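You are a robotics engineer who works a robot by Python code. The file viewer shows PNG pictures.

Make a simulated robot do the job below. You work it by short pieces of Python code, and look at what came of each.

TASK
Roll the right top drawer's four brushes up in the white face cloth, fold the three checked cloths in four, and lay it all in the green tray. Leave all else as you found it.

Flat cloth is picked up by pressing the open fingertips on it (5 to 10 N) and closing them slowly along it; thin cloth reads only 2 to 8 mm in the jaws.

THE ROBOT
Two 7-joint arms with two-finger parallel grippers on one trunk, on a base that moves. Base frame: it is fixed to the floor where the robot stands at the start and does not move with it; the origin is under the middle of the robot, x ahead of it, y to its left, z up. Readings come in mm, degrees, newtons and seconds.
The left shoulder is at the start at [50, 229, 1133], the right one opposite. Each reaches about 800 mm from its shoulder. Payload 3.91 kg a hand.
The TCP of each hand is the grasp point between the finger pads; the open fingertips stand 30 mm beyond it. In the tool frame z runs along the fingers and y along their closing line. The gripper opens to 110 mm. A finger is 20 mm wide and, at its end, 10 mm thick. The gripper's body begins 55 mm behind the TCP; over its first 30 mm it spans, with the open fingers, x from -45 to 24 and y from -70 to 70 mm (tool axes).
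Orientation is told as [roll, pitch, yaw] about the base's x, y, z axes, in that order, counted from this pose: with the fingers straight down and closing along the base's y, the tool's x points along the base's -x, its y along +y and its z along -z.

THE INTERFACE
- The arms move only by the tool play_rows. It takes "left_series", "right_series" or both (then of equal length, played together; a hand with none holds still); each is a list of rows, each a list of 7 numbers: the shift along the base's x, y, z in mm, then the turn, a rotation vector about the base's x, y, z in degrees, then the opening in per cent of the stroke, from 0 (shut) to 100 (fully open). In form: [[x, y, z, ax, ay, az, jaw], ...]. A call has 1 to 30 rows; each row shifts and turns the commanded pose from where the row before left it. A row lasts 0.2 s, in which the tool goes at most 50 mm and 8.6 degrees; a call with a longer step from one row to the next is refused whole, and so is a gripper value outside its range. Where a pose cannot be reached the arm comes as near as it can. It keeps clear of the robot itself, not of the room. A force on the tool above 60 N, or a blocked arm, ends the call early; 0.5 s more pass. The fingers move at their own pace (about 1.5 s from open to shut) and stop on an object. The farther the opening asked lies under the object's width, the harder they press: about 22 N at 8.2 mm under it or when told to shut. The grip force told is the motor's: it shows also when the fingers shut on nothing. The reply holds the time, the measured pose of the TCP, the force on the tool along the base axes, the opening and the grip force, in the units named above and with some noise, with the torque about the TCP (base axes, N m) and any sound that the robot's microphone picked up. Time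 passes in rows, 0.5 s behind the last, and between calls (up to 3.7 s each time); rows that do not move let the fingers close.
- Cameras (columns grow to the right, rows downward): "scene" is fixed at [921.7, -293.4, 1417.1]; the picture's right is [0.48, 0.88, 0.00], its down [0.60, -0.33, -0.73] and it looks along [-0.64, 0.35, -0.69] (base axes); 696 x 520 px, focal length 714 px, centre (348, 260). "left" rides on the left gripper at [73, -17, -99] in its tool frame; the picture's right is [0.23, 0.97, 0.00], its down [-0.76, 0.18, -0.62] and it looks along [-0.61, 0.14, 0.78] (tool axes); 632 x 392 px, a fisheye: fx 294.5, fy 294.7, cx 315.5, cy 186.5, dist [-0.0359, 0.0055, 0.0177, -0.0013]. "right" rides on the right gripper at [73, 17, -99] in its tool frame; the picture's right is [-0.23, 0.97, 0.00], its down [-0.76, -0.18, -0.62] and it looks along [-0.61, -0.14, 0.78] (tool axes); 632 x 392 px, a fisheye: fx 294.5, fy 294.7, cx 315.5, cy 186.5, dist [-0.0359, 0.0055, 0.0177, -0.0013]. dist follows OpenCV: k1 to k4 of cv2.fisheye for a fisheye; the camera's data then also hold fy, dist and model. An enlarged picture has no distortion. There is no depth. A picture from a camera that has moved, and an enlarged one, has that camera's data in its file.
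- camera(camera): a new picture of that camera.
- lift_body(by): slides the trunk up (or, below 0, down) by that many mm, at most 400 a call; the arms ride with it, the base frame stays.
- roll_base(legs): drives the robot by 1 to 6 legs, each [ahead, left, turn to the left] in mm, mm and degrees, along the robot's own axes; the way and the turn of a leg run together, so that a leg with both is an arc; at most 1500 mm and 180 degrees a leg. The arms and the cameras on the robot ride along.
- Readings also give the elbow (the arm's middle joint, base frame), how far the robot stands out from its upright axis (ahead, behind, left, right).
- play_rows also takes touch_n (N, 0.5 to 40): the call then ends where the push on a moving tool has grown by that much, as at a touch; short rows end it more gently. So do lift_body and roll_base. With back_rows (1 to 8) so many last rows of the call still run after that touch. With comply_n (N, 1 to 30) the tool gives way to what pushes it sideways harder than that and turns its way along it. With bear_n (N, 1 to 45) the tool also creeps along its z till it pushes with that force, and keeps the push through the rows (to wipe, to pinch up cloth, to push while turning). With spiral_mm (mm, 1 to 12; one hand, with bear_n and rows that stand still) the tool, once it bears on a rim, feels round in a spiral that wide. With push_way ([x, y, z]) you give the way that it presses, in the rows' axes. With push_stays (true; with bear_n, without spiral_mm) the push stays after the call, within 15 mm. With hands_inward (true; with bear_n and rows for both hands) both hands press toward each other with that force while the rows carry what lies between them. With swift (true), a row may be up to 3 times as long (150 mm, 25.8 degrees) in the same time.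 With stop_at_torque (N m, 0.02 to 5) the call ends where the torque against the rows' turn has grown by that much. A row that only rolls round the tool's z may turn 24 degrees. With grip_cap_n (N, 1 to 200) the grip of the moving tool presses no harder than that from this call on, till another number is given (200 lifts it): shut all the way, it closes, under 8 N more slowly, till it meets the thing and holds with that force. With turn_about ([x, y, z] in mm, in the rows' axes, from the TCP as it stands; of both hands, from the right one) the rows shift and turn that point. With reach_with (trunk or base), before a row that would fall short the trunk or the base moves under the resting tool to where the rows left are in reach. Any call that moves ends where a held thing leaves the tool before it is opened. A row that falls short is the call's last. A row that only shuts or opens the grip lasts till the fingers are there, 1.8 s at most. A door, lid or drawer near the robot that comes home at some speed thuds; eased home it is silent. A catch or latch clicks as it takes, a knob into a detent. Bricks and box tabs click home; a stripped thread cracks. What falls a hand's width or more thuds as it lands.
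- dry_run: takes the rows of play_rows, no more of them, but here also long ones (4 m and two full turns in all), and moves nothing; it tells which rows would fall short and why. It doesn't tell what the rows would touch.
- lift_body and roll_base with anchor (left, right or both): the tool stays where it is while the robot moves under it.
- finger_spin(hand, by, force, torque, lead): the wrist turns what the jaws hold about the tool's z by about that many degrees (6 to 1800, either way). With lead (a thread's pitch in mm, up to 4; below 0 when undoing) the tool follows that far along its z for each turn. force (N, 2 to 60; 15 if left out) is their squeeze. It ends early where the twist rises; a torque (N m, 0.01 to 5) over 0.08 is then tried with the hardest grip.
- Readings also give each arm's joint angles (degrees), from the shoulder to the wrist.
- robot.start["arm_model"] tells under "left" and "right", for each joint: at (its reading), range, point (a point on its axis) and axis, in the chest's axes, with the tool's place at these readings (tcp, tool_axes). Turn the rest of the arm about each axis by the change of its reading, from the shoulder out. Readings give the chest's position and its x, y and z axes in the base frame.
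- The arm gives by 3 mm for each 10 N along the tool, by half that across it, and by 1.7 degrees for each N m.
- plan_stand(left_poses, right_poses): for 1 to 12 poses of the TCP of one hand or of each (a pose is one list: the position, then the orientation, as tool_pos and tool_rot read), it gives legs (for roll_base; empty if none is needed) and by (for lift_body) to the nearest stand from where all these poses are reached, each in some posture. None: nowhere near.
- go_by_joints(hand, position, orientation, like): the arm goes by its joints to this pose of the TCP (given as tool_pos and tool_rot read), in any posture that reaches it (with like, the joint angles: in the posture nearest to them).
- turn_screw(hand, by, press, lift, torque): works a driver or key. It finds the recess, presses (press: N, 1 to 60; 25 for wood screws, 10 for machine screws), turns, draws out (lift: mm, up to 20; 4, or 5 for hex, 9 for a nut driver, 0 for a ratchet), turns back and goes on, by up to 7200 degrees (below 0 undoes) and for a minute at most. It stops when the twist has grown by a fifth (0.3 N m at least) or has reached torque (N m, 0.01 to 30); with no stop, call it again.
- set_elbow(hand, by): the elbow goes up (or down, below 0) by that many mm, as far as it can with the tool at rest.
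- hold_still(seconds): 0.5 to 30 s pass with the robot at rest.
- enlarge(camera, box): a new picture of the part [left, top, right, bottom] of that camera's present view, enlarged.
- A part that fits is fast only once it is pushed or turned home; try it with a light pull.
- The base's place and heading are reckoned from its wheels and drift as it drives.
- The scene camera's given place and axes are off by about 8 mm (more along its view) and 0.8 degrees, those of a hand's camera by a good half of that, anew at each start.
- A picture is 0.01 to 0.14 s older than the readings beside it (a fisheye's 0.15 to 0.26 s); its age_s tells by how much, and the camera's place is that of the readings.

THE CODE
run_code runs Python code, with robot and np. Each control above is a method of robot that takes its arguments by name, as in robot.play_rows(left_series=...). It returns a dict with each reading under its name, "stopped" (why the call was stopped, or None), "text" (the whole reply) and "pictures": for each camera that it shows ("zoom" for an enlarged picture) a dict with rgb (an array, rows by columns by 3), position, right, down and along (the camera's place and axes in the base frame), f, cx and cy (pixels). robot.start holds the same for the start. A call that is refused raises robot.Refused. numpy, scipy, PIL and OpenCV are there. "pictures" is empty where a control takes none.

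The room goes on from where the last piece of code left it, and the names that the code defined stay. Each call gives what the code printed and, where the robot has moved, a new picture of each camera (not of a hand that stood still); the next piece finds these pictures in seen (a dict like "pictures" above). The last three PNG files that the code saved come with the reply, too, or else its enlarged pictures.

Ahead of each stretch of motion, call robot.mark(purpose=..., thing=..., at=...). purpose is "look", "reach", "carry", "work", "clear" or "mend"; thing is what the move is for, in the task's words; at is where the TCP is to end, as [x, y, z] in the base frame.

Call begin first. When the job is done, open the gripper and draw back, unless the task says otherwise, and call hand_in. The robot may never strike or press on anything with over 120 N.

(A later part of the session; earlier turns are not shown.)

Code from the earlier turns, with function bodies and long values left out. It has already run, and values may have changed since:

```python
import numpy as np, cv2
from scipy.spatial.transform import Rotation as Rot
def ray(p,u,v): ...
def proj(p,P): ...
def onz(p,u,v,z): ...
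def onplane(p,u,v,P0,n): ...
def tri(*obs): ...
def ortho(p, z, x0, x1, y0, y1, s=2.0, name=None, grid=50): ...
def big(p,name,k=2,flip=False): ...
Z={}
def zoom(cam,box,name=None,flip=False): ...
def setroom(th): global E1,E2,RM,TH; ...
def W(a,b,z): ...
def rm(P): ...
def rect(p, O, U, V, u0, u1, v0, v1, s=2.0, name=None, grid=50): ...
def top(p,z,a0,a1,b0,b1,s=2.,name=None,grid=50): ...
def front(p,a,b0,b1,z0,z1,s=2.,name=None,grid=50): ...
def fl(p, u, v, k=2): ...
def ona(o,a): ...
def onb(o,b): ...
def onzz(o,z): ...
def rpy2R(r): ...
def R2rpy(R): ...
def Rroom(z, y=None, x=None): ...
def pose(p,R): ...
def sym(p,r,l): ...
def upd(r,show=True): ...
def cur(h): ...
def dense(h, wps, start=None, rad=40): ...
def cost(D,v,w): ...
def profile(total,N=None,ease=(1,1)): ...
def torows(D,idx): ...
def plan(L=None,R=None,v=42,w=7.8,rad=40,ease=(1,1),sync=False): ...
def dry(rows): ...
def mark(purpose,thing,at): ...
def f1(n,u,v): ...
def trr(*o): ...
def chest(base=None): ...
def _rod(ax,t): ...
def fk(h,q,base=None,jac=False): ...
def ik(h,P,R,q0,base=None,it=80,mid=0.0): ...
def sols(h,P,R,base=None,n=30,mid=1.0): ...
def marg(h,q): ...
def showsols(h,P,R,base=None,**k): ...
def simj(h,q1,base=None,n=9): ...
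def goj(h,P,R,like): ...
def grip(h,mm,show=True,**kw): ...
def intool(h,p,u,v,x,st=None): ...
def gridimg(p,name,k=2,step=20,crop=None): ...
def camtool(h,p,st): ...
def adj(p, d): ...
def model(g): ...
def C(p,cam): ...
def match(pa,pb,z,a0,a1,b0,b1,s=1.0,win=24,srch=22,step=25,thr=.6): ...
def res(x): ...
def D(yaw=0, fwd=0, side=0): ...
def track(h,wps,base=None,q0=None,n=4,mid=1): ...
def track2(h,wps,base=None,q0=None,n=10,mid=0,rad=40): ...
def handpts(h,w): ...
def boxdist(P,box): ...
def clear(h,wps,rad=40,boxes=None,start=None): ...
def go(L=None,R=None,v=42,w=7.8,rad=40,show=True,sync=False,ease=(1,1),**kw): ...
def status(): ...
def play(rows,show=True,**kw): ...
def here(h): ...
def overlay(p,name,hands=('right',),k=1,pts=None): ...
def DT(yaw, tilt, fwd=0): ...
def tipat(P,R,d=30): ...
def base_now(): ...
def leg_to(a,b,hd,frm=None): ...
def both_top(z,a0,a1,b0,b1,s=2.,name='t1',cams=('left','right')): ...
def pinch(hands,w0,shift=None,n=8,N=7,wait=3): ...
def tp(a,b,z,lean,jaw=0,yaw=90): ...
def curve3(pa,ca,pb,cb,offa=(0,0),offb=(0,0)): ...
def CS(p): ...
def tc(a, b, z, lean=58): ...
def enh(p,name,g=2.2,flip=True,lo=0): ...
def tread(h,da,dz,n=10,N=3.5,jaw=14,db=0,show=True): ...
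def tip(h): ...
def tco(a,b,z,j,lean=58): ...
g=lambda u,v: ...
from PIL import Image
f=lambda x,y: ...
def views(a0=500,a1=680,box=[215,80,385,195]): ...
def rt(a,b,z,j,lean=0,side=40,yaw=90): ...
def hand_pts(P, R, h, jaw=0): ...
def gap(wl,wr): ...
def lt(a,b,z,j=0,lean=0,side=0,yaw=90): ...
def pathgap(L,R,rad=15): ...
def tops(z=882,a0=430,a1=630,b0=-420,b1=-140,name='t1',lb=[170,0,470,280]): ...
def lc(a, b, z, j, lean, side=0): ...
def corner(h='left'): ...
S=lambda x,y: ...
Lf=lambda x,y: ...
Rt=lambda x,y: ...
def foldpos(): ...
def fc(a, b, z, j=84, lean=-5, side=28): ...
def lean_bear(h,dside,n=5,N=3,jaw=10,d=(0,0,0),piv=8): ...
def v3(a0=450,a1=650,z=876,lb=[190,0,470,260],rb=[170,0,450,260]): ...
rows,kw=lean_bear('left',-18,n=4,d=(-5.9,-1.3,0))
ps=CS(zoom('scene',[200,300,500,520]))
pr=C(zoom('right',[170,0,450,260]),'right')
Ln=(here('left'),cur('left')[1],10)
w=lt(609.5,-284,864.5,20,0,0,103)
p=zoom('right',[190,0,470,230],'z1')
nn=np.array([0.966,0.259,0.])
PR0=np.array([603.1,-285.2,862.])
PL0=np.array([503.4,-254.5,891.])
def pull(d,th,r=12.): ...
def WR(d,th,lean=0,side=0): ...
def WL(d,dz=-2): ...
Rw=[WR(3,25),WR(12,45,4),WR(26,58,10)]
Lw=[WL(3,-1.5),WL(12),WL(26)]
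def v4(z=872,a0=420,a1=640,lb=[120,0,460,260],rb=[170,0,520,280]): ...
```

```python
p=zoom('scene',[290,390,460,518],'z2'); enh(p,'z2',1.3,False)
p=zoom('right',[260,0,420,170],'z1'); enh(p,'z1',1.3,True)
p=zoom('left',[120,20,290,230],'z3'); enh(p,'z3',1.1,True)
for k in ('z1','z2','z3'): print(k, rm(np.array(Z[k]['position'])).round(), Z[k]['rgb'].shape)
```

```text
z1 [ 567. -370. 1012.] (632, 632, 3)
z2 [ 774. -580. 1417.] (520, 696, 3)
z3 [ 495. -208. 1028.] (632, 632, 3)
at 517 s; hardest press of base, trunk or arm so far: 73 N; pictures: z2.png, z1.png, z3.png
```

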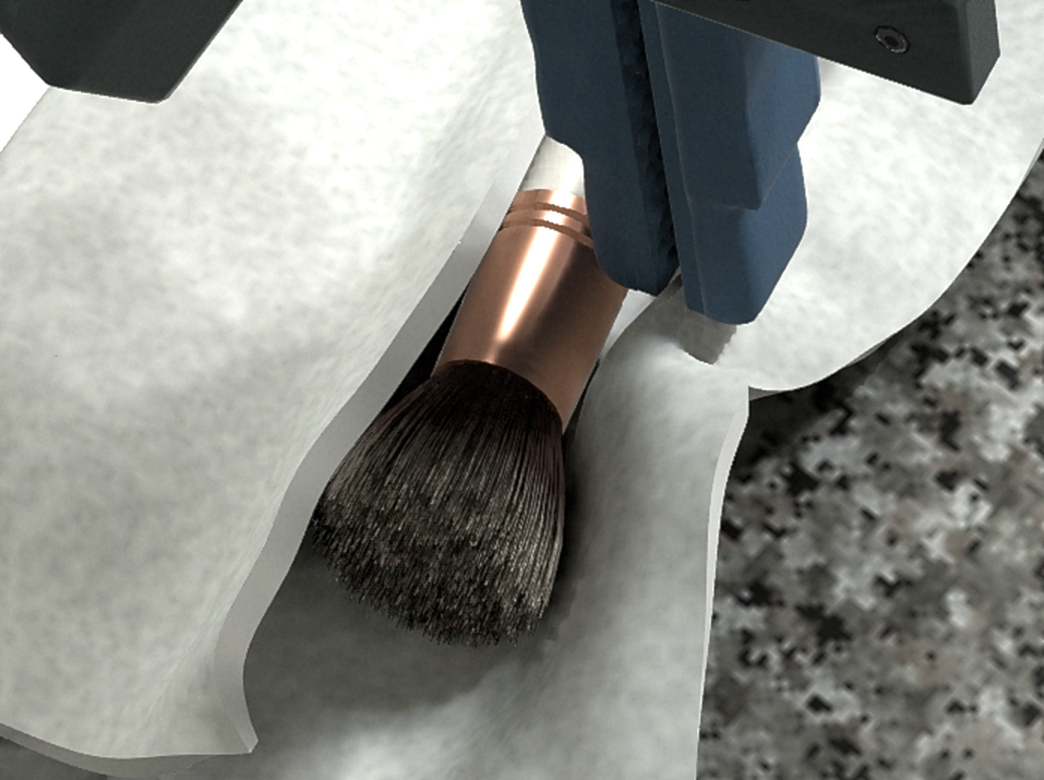

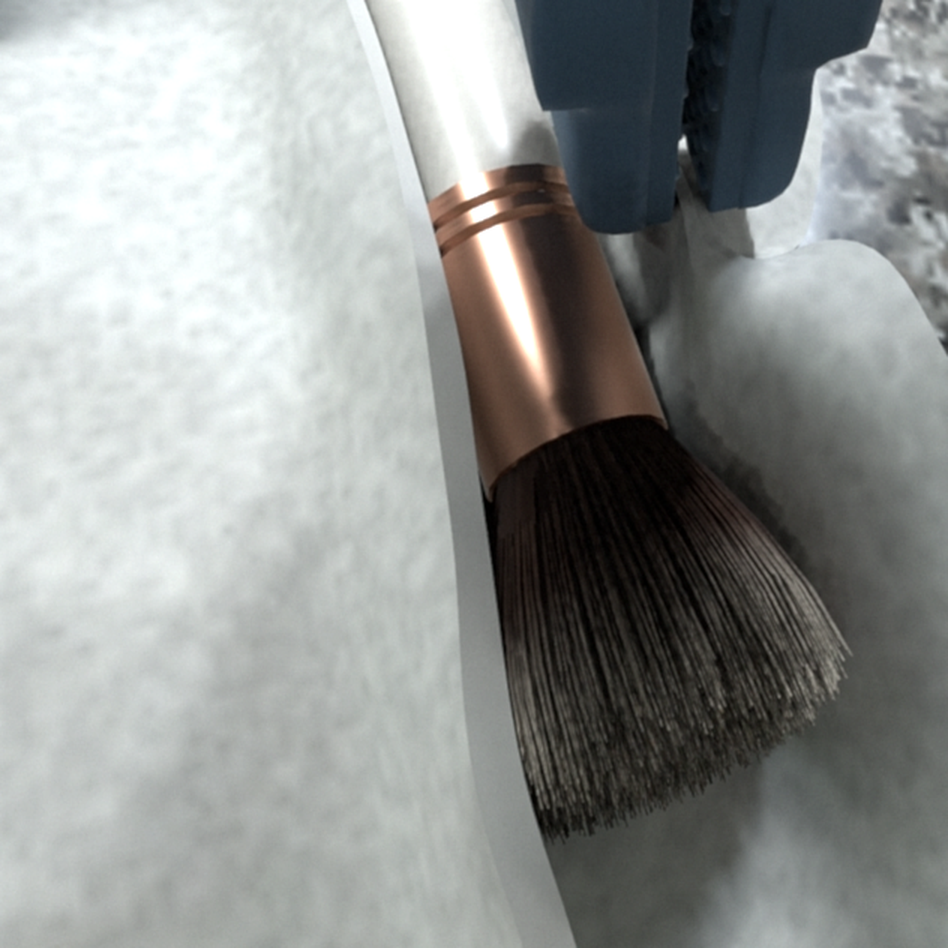

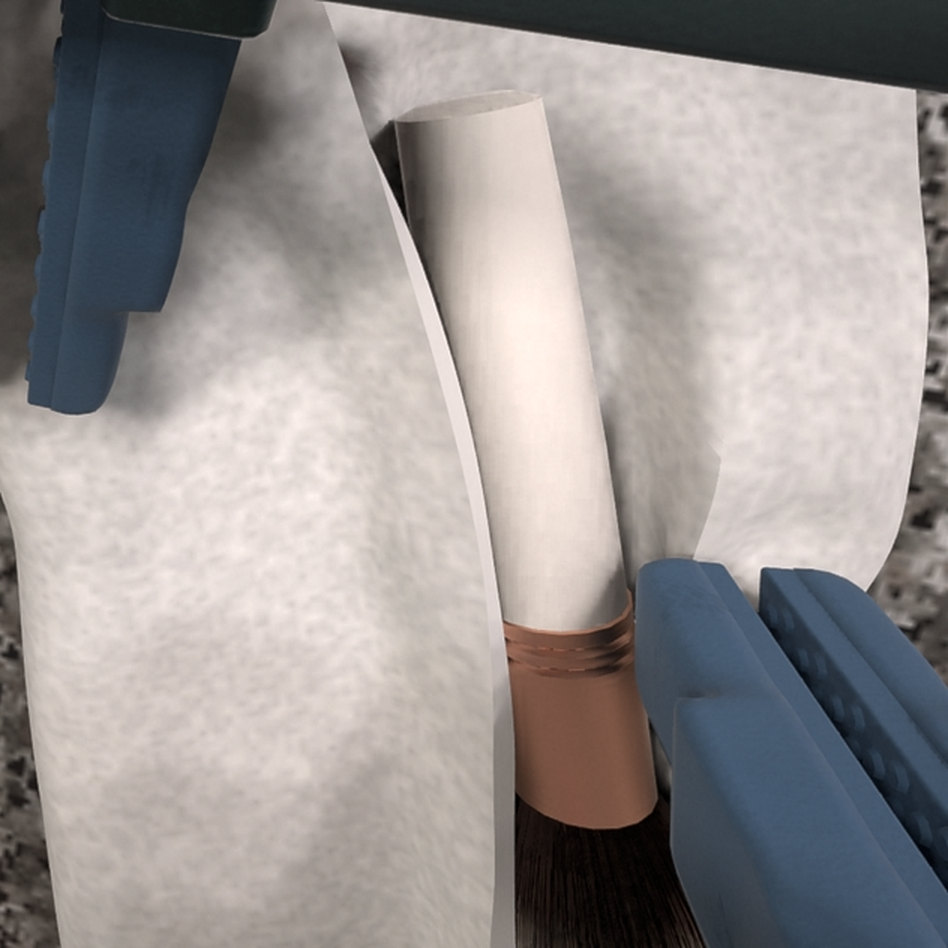

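```python
S=CS(Z['z2']); Rr=C(Z['z1'],'right'); Ll=C(Z['z3'],'left')
fl=lambda u,v:((948-u)/1.5,(948-v)/1.5)
sc=lambda u,v:(u/1.5,v/1.5)
print('junction',trr((S,*sc(499,398)),(Rr,*fl(580,461))), trr((Ll,*fl(585,795)),(Rr,*fl(580,461))))
print('ferrule start',trr((S,*sc(552,205)),(Rr,*fl(500,190))), trr((Ll,*fl(566,605)),(Rr,*fl(500,190))))
ce=[sc(*x) for x in [(545,135),(500,230),(470,283),(390,400),(325,485),(290,570),(250,640),(255,745)]]
ca=[fl(*x) for x in [(385,60),(430,210),(470,410),(500,620),(545,840)]]
for o in curve3(Rr,ca,S,ce): print(o)
print('handle end', onzz((Ll,*fl(470,105)),874))
```

```text
junction (array([ 578.2, -324.5,  881. ]), [0.4, 0.4]) (array([ 578.4, -322.1,  874.3]), [0.8, 0.8])
ferrule start (array([ 567.5, -301.2,  892.4]), [0.8, 0.8]) (array([ 567.7, -290.8,  874.6]), [0.9, 0.9])
(array([ 554.7, -286.3,  886.8]), np.float64(8.69))
(array([ 560.4, -300.4,  887.1]), np.float64(0.11))
(array([ 566.5, -321.8,  887.4]), np.float64(0.32))
(array([ 570.6, -340.8,  888.5]), np.float64(0.08))
(array([ 574.6, -357.1,  893.1]), np.float64(0.08))
handle end [ 536.1 -219.5  874. ]
at 517 s; hardest press of base, trunk or arm so far: 73 N; pictures: none, as the robot has not moved
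```

```python
Rw=[WR(34,63,12),WR(43,68,14)]
Ln=(here('left'),cur('left')[1],10)
print([gap(Ln,w) for w in Rw], [gap(Ln,WR(43,68,14,s)) for s in (5,10)], pull(43,68))
Rw=[WR(34,63,12,3),WR(43,68,14,6)]
mark('work','face cloth tail',Rw[-1][0])
r=go(R=Rw,v=6,rad=5)
print(tip('right'),tip('left'))
v4()
```

```text
[24.7, 24.9] [35.3, 45.8] [ 573.83590137 -293.04617137  909.79838188]
t=519.0
 left: [ 478.  -237.9  907.8] z[-0.   -0.77 -0.64] y[-1.    0.01 -0.  ] F[-0.5 -0.2  2.7] w=10.0 g=0.1 q=[77, 39, -106, 104, -68, 27, -50] elb=[ 359.  162. 1138.]
 right: [ 567.5 -297.   939.2] z[ 0.22  0.15 -0.96] y[-0.95 -0.19 -0.24] F[0.2 0.  0. ] w=2.6 g=21.7 q=[103, 20, -122, 94, 91, -50, -28] elb=[ 408. -565. 1259.]
 chest [  65. -248. 1200.] hd 0.1
[ 574.  -292.5  910.3] [ 477.9 -261.1  888.7]
at 519 s; hardest press of base, trunk or arm so far: 73 N; pictures: scene, right, t1.png, z1.png, z3.png
```

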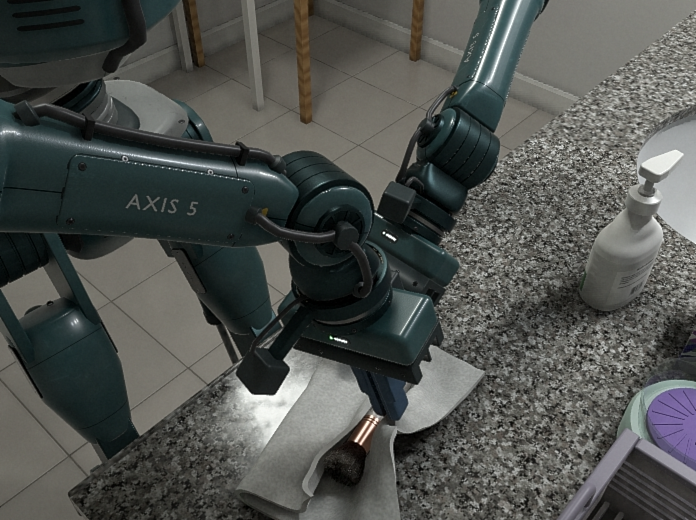

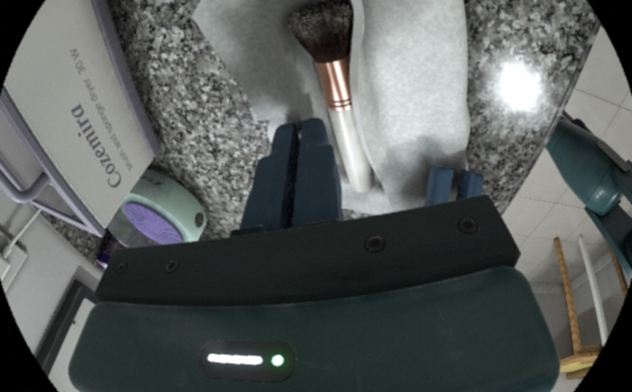

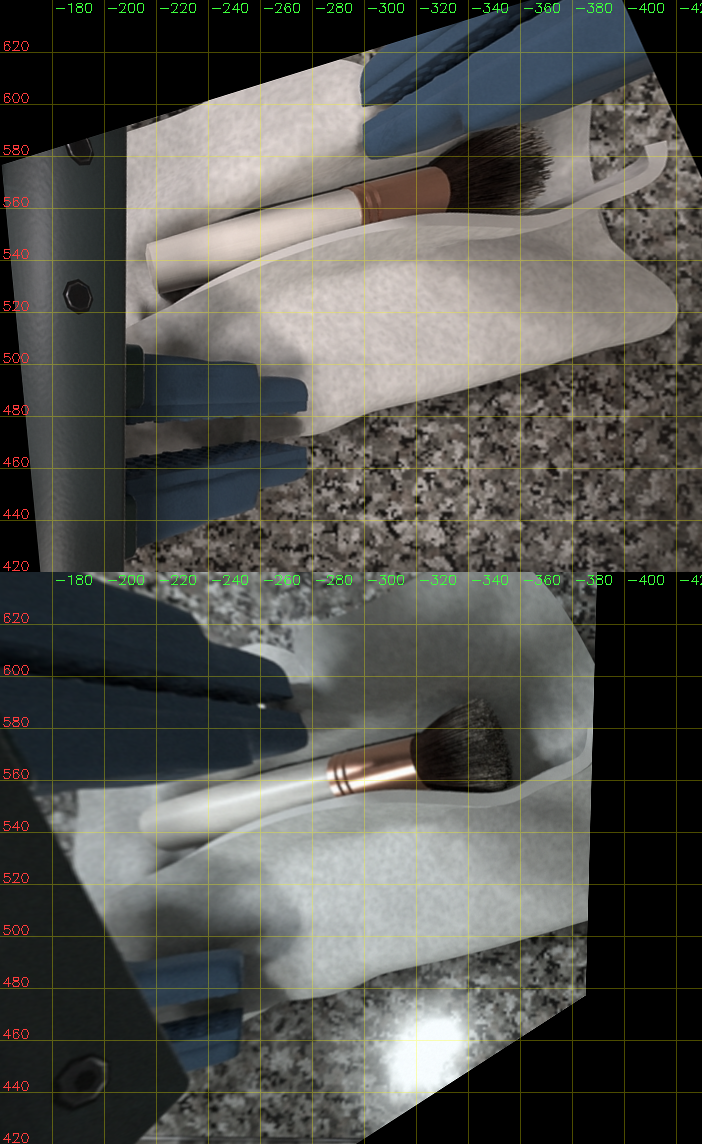

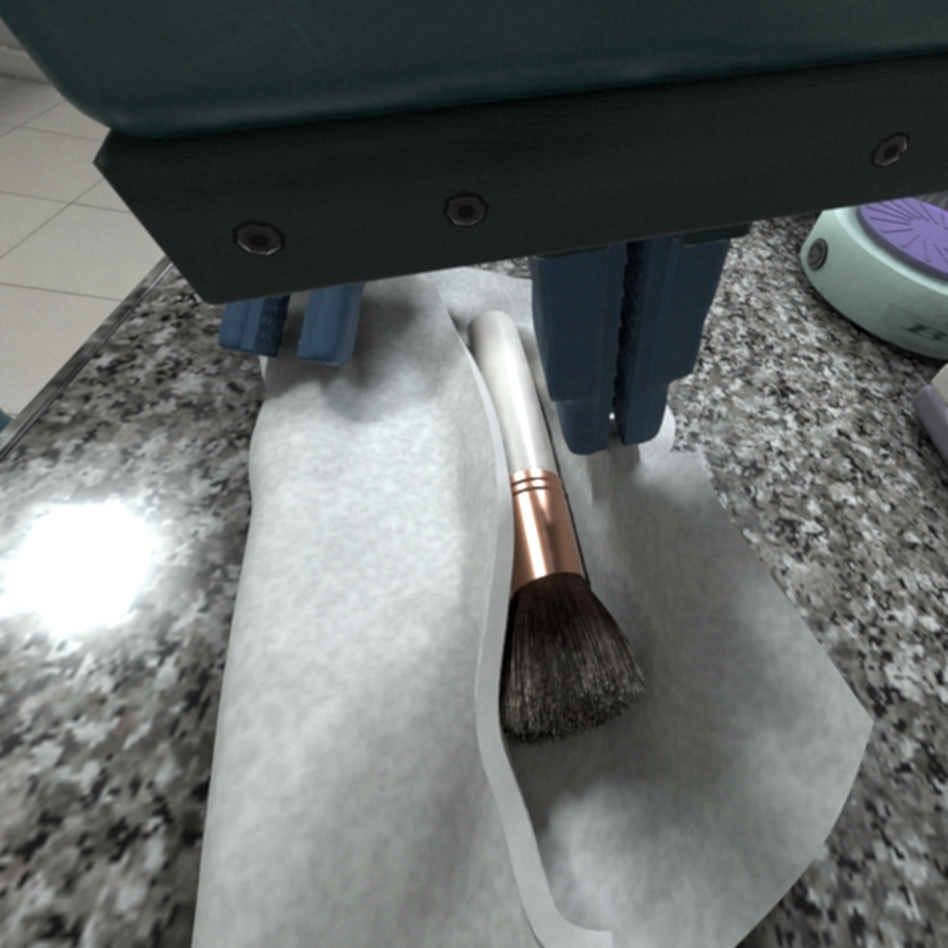

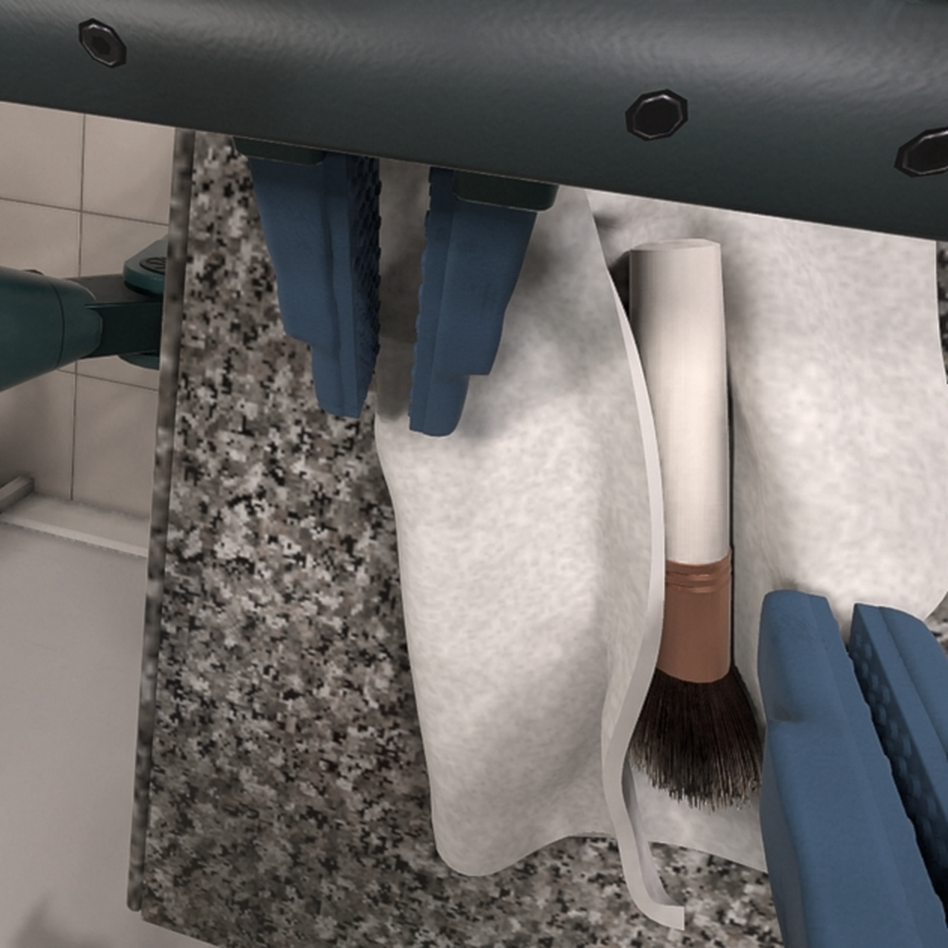

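```python
p=zoom('scene',[280,370,470,512],'z2'); enh(p,'z2',1.25,False)
p=zoom('right',[270,0,460,210],'z1'); enh(p,'z1',1.25,True)
p=zoom('left',[130,10,330,240],'z3'); enh(p,'z3',1.05,True)
```

```text
at 519 s; hardest press of base, trunk or arm so far: 73 N; pictures: z2.png, z1.png, z3.png
```

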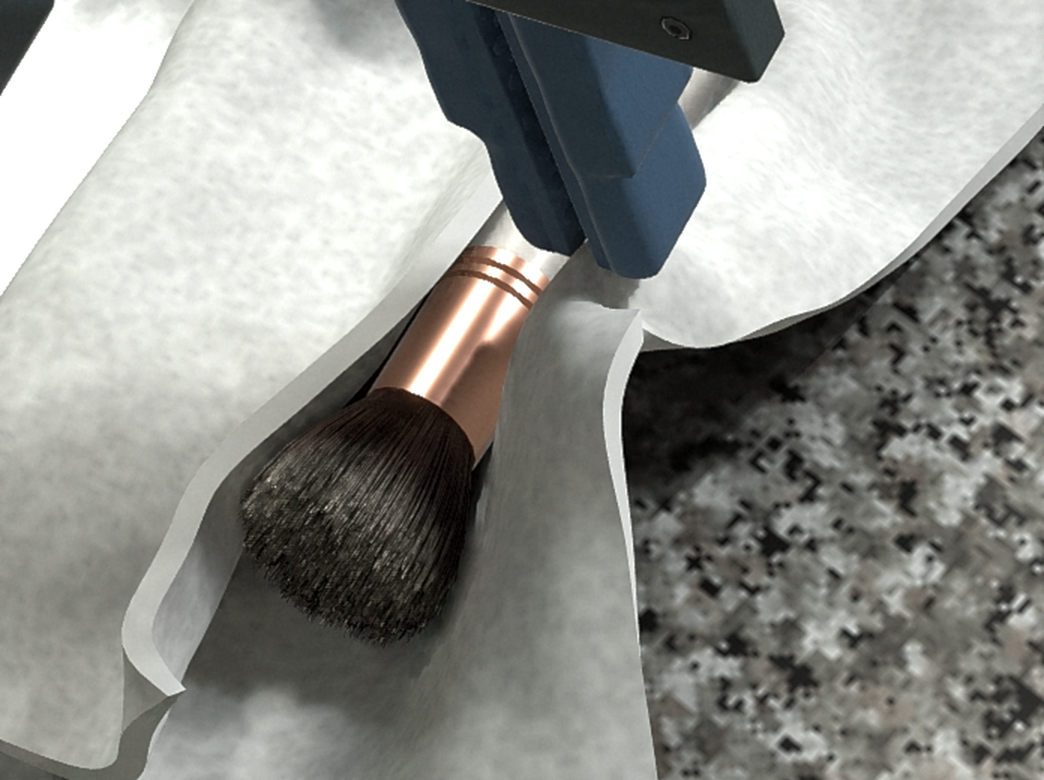

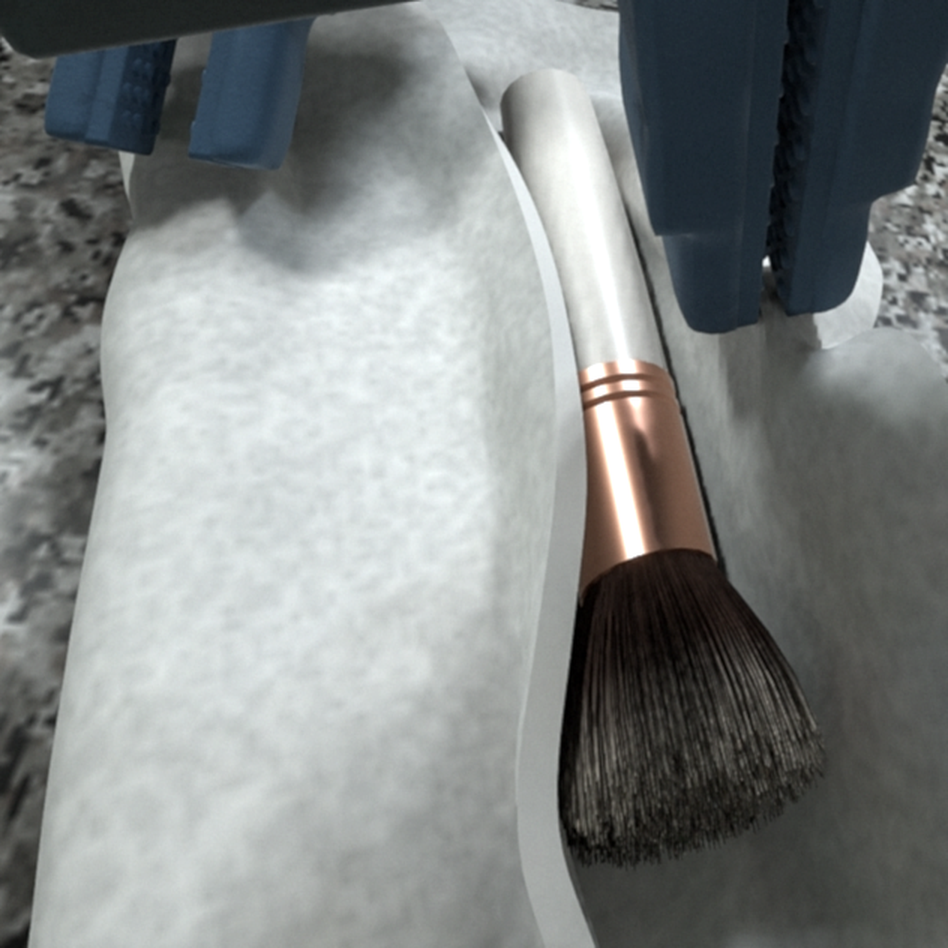

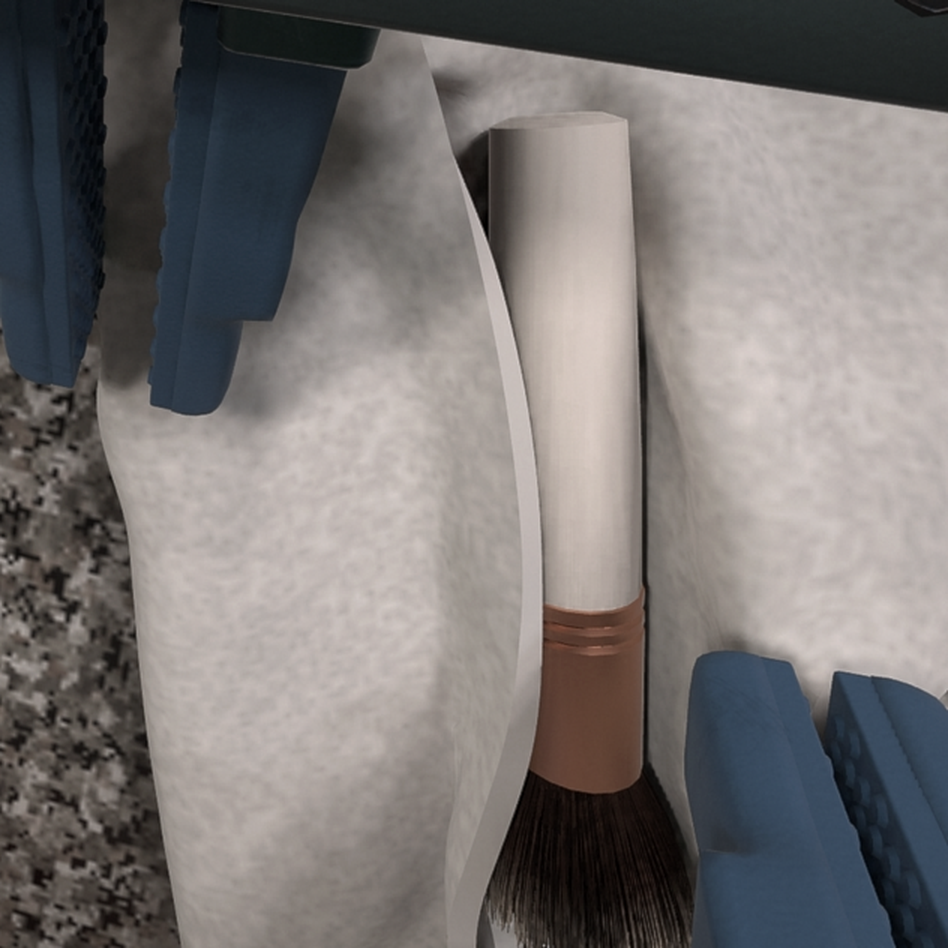

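```python
S=CS(Z['z2']); Rr=C(Z['z1'],'right'); Ll=C(Z['z3'],'left')
print('junction',trr((S,*sc(424,430)),(Rr,*fl(650,580))), trr((Ll,*fl(580,770)),(Rr,*fl(650,580))))
ce=[sc(*x) for x in [(505,200),(445,275),(385,340),(300,405),(240,460),(205,520),(160,610),(155,640),(183,690)]]
ca=[fl(*x) for x in [(512,160),(550,255),(572,340),(586,450),(582,570),(565,700),(560,800)]]
print('right-scene'); 
for o in curve3(Rr,ca,S,ce): print(o)
cl=[fl(*x) for x in [(455,160),(488,240),(515,340),(535,450),(543,600),(538,720),(520,800),(485,900)]]
print('right-left')
for o in curve3(Rr,ca,Ll,cl): print(o)
```

```text
junction (array([ 564.6, -326.8,  880.3]), [0.8, 0.8]) (array([ 564.6, -324.8,  876.7]), [0.9, 0.9])
right-scene
(array([ 544.8, -287. ,  903.5]), np.float64(27.26))
(array([ 547.2, -287. ,  891.6]), np.float64(11.39))
(array([ 550.1, -294.5,  889.4]), np.float64(0.1))
(array([ 553.3, -313.6,  891.6]), np.float64(0.23))
(array([ 553.9, -330. ,  892. ]), np.float64(0.31))
(array([ 552.8, -345.4,  892.8]), np.float64(0.08))
(array([ 553. , -355.3,  893.6]), np.float64(0.12))
right-left
(array([ 537.1, -276. ,  908.1]), np.float64(0.01))
(array([ 544. , -283.6,  895. ]), np.float64(2.42))
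(array([ 549.3, -290.7,  882.9]), np.float64(2.85))
(array([ 558.4, -286. ,  839.8]), np.float64(0.98))
(array([ 555.7, -323.6,  876. ]), np.float64(0.06))
(array([ 554.2, -341.2,  879.3]), np.float64(0.01))
(array([ 554.7, -351.7,  877.3]), np.float64(0.03))
at 519 s; hardest press of base, trunk or arm so far: 73 N; pictures: none, as the robot has not moved
```

```python
mark('work','face cloth roll',(495,-233,908))
r=tread('left',17.4,0,n=5,N=3,jaw=10,db=4.7)
print(tip('right'),tip('left'))
v4()
p=zoom('scene',[260,350,490,518],'z2'); enh(p,'z2',1.25,False)
Image.open('t1.png').save('t1.png')
```

```text
t=520.4
 left: [ 495.6 -232.9  908.6] z[-0.   -0.77 -0.64] y[-1.    0.01 -0.  ] F[-1.3  0.5  3.4] w=10.0 g=0.5 q=[76, 39, -103, 100, -64, 30, -54] elb=[ 359.  161. 1132.]
 right: [ 567.2 -297.2  939.2] z[ 0.22  0.15 -0.96] y[-0.95 -0.19 -0.24] F[0.2 0.3 0. ] w=2.6 g=21.5 q=[103, 20, -122, 94, 91, -50, -28] elb=[ 408. -565. 1259.]
 chest [  65. -248. 1200.] hd 0.1
[ 573.7 -292.7  910.3] [ 495.5 -256.   889.5]
at 520 s; hardest press of base, trunk or arm so far: 73 N; pictures: scene, left, z3.png, z2.png, t1.png
```

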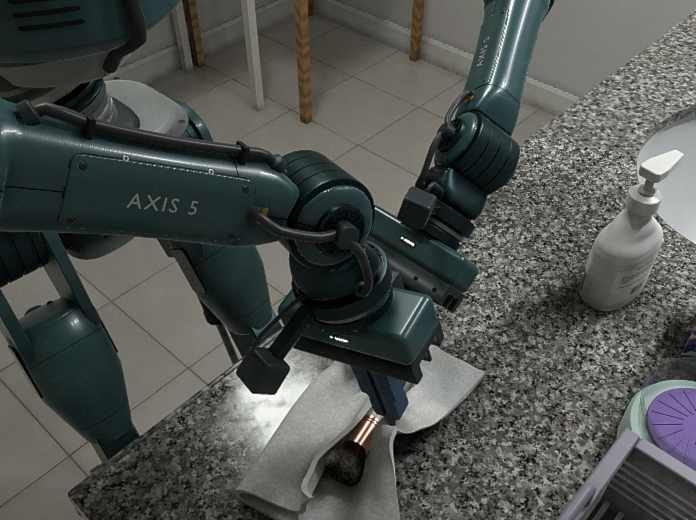

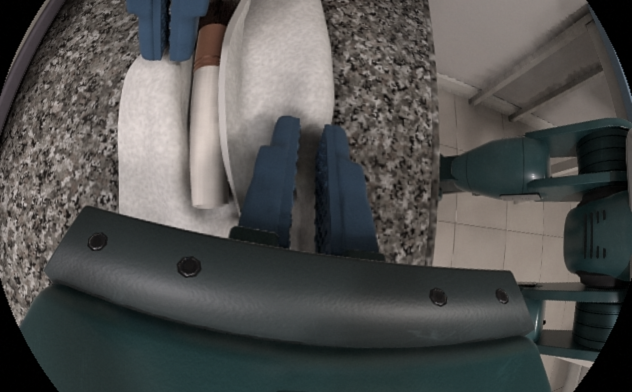

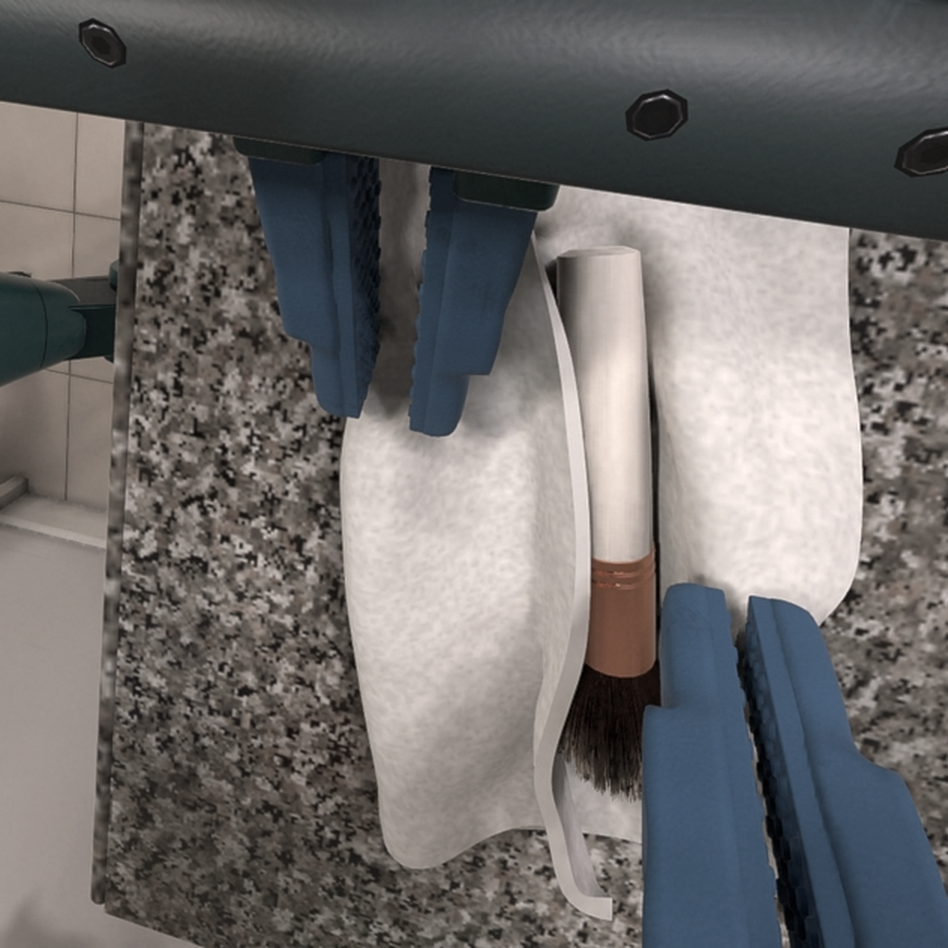

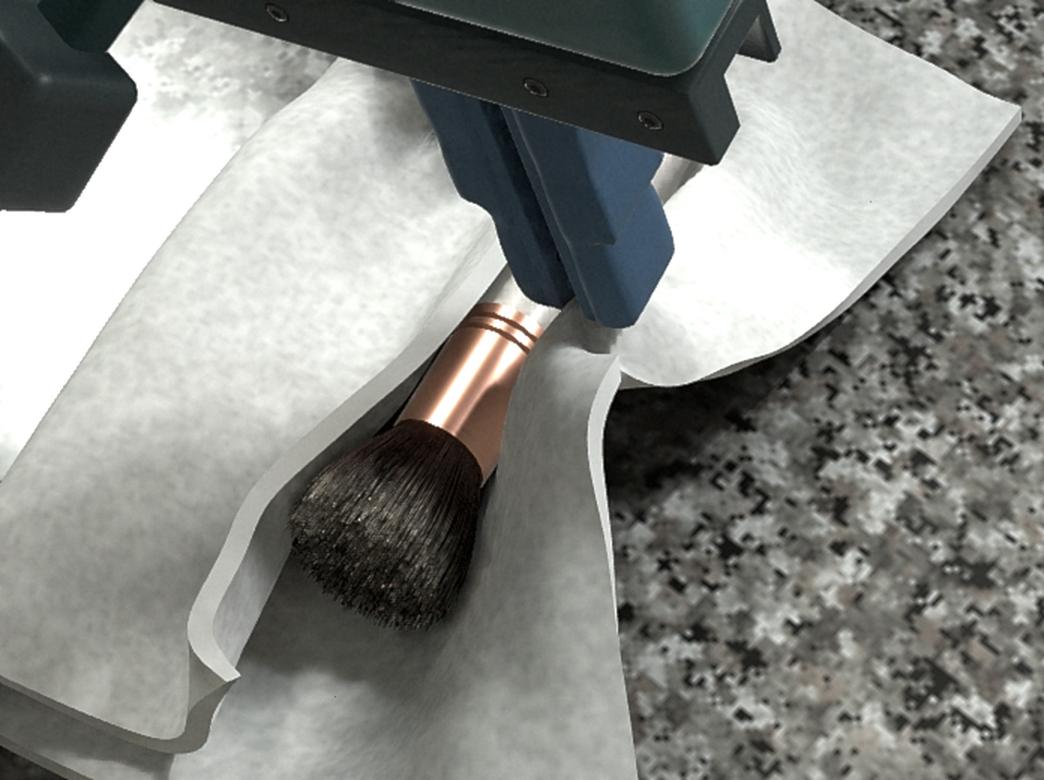

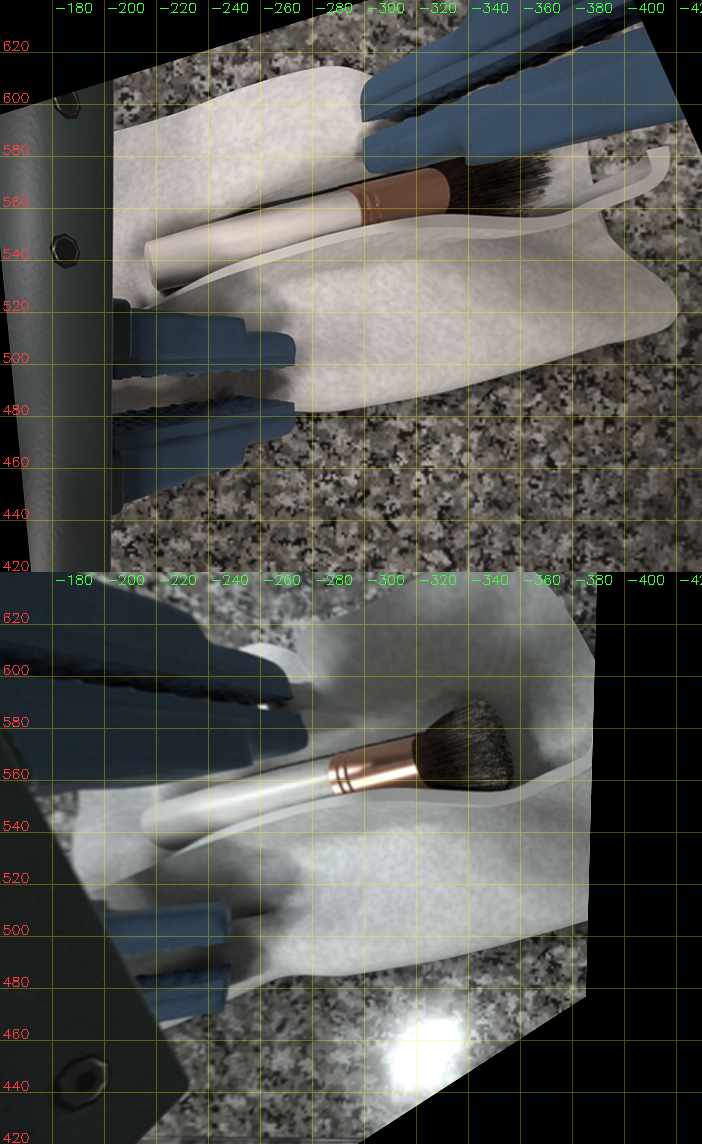

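```python
def RY(psi,lean=0,side=0): return RM@Rot.from_euler('z',psi,degrees=True).as_matrix()@RM.T@D(90,lean,side)
def wy(a,b,z,j=0,lean=0,side=0,psi=14):
    R=RY(psi,lean,side); return (tipat((a,b,z),R),R,j)
for rl,rs in ((0,0),(-10,15),(-15,25),(-20,20)):
    Rn=wy(603,-285,869,0,rl,rs,13)
    Q,E=track2('right',[Rn])
    print(rl,rs,np.abs(E).max().round(1),[[gap(wy(543,-262,z,20,ll,sl),Rn) for z in (890,905)] for ll,sl in ((0,-30),(15,-25),(25,-15),(30,0),(20,-20))])
```

```text
0 0 0.0 [[4.0, 3.2], [5.3, 5.7], [3.8, 3.5], [4.9, 4.1], [3.7, 2.4]]
-10 15 0.0 [[13.1, 16.3], [19.1, 30.1], [25.0, 27.3], [8.6, 11.4], [24.7, 30.1]]
-15 25 0.1 [[31.5, 40.1], [36.3, 43.6], [38.2, 44.8], [23.9, 30.7], [37.3, 44.2]]
-20 20 0.1 [[23.7, 34.0], [36.0, 43.0], [37.2, 43.9], [26.1, 32.5], [37.1, 43.6]]
at 520 s; hardest press of base, trunk or arm so far: 73 N; pictures: none, as the robot has not moved
```

```python
Rw=[WR(26,55,6,8),wy(603,-285,869,0,-13,22,13)]
mark('work','face cloth tail',Rw[-1][0])
r=go(R=Rw,v=14,rad=8,show=False)
Rn=(here('right'),cur('right')[1],0)
Lw=[lt(497,-254,903,12,2,-47),wy(520,-258,912,20,10,-30,9),wy(537,-262,906,22,14,-22,14)]
print([gap(w,Rn) for w in Lw],gap(wy(540,-262,884,22,14,-22,14),Rn))
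mark('reach','face cloth inner edge',Lw[-1][0])
r=go(L=Lw,v=18,rad=8)
print(tip('right'),tip('left'))
v4(lb=[170,0,470,260],rb=[230,0,520,240])
```

```text
[80.5, 57.9, 39.2] 23.4
t=524.1
 left: [ 527.  -253.4  932. ] z[ 0.33 -0.29 -0.9 ] y[-0.92 -0.33 -0.23] F[-0.9  0.1  0.3] w=21.9 g=0.1 q=[102, 17, -122, 104, -110, 43, 25] elb=[ 412.   58. 1252.]
 right: [ 612.2 -294.4  896.4] z[-0.3   0.31 -0.9 ] y[-0.93 -0.3   0.2 ] F[ 0.1 -0.   1. ] w=2.4 g=21.9 q=[82, 8, -106, 43, 123, -78, -77] elb=[ 421. -501. 1153.]
 chest [  65. -248. 1200.] hd 0.1
[ 603.3 -285.1  869.3] [ 536.8 -262.   905. ]
at 524 s; hardest press of base, trunk or arm so far: 73 N; pictures: scene, right, left, t1.png, z1.png, z3.png
```

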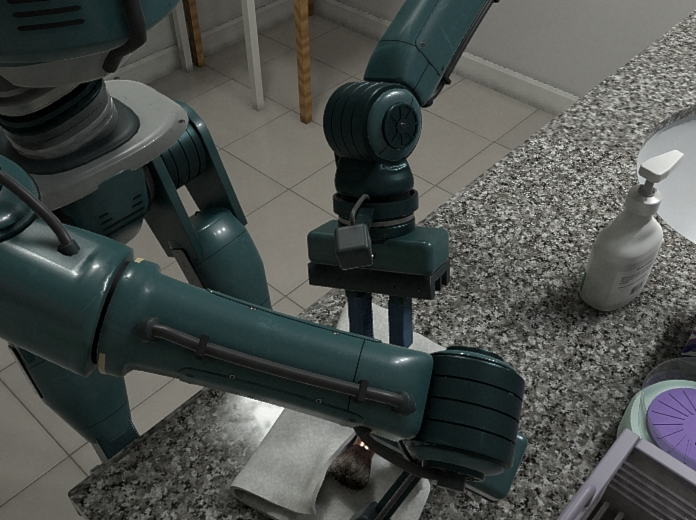

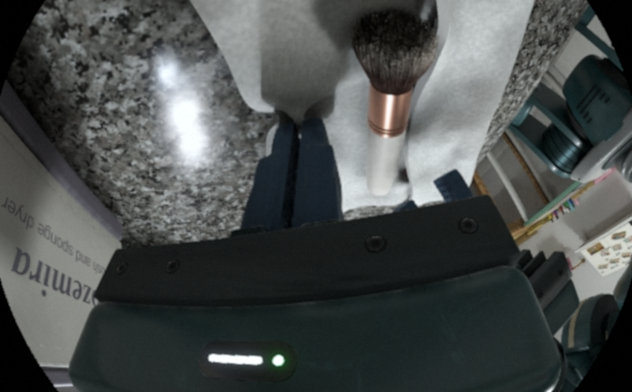

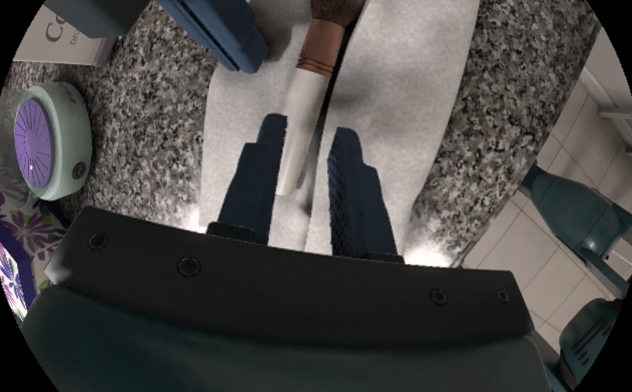

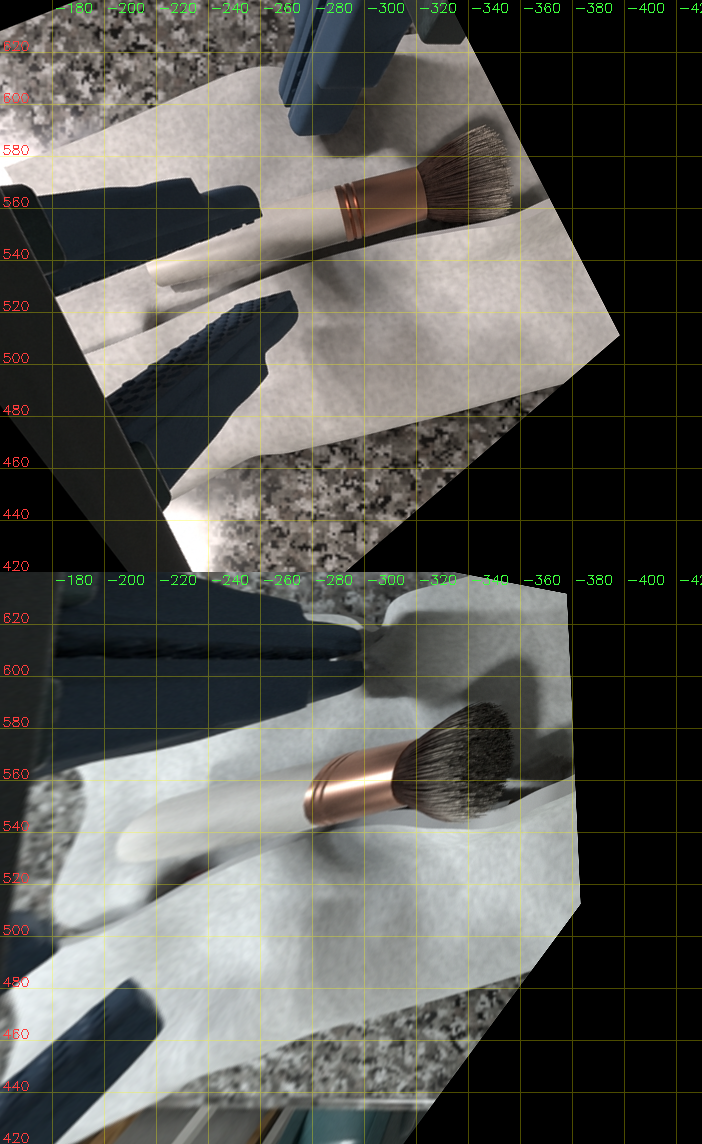

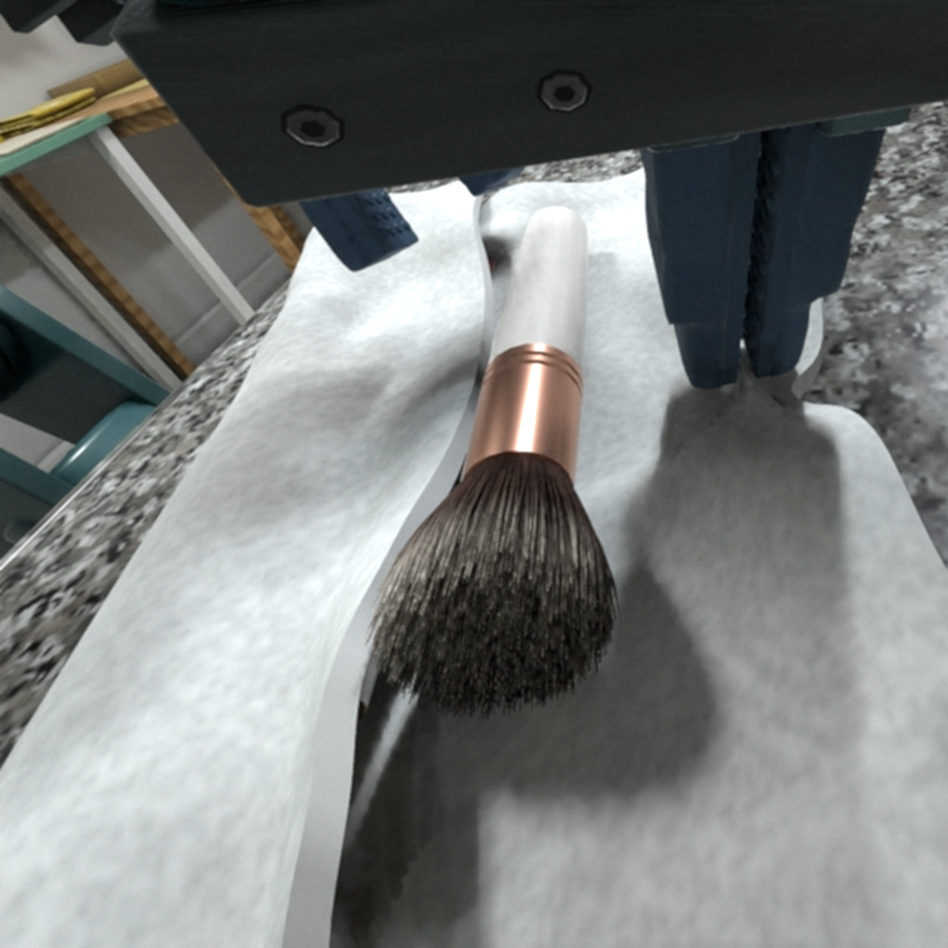

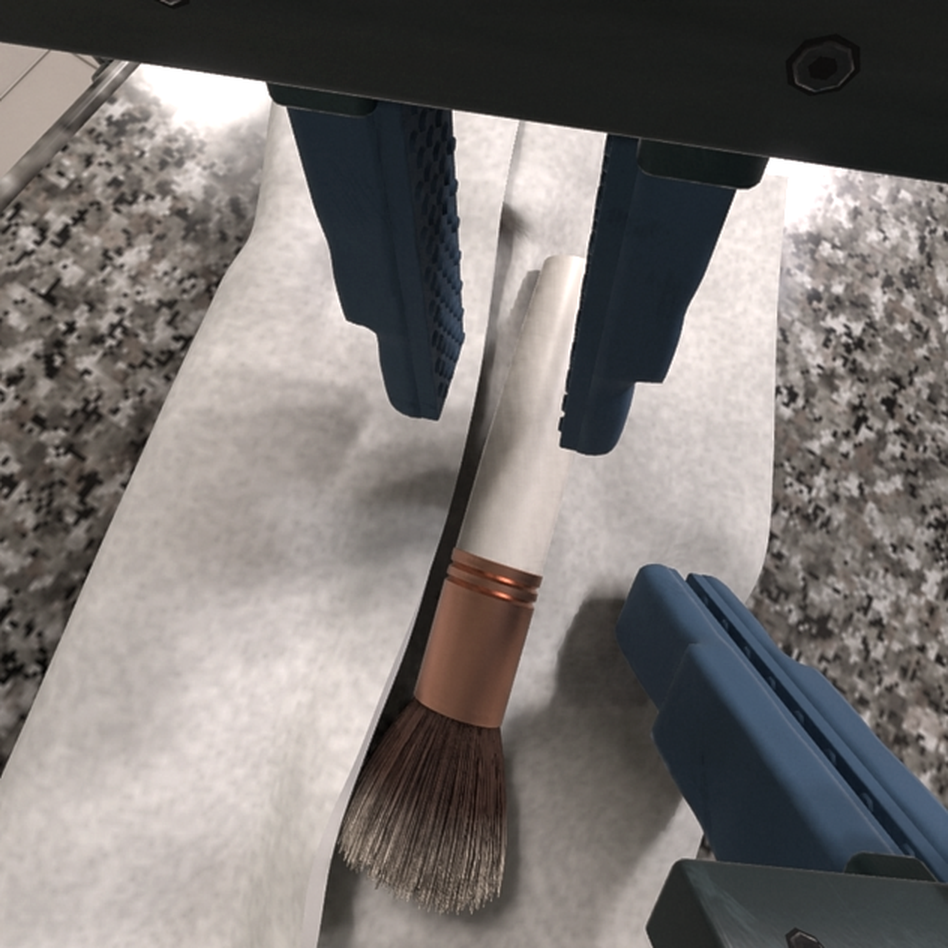

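```python
p=zoom('right',[360,90,480,220],'z1'); enh(p,'z1',1.15,True)
p=zoom('left',[250,20,420,250],'z3'); enh(p,'z3',1.1,True)
for k in ('z1','z3'): print(k, rm(np.array(Z[k]['position'])).round())
```

```text
z1 [ 641. -396.  961.]
z3 [ 527. -285. 1052.]
at 524 s; hardest press of base, trunk or arm so far: 73 N; pictures: z1.png, z3.png
```

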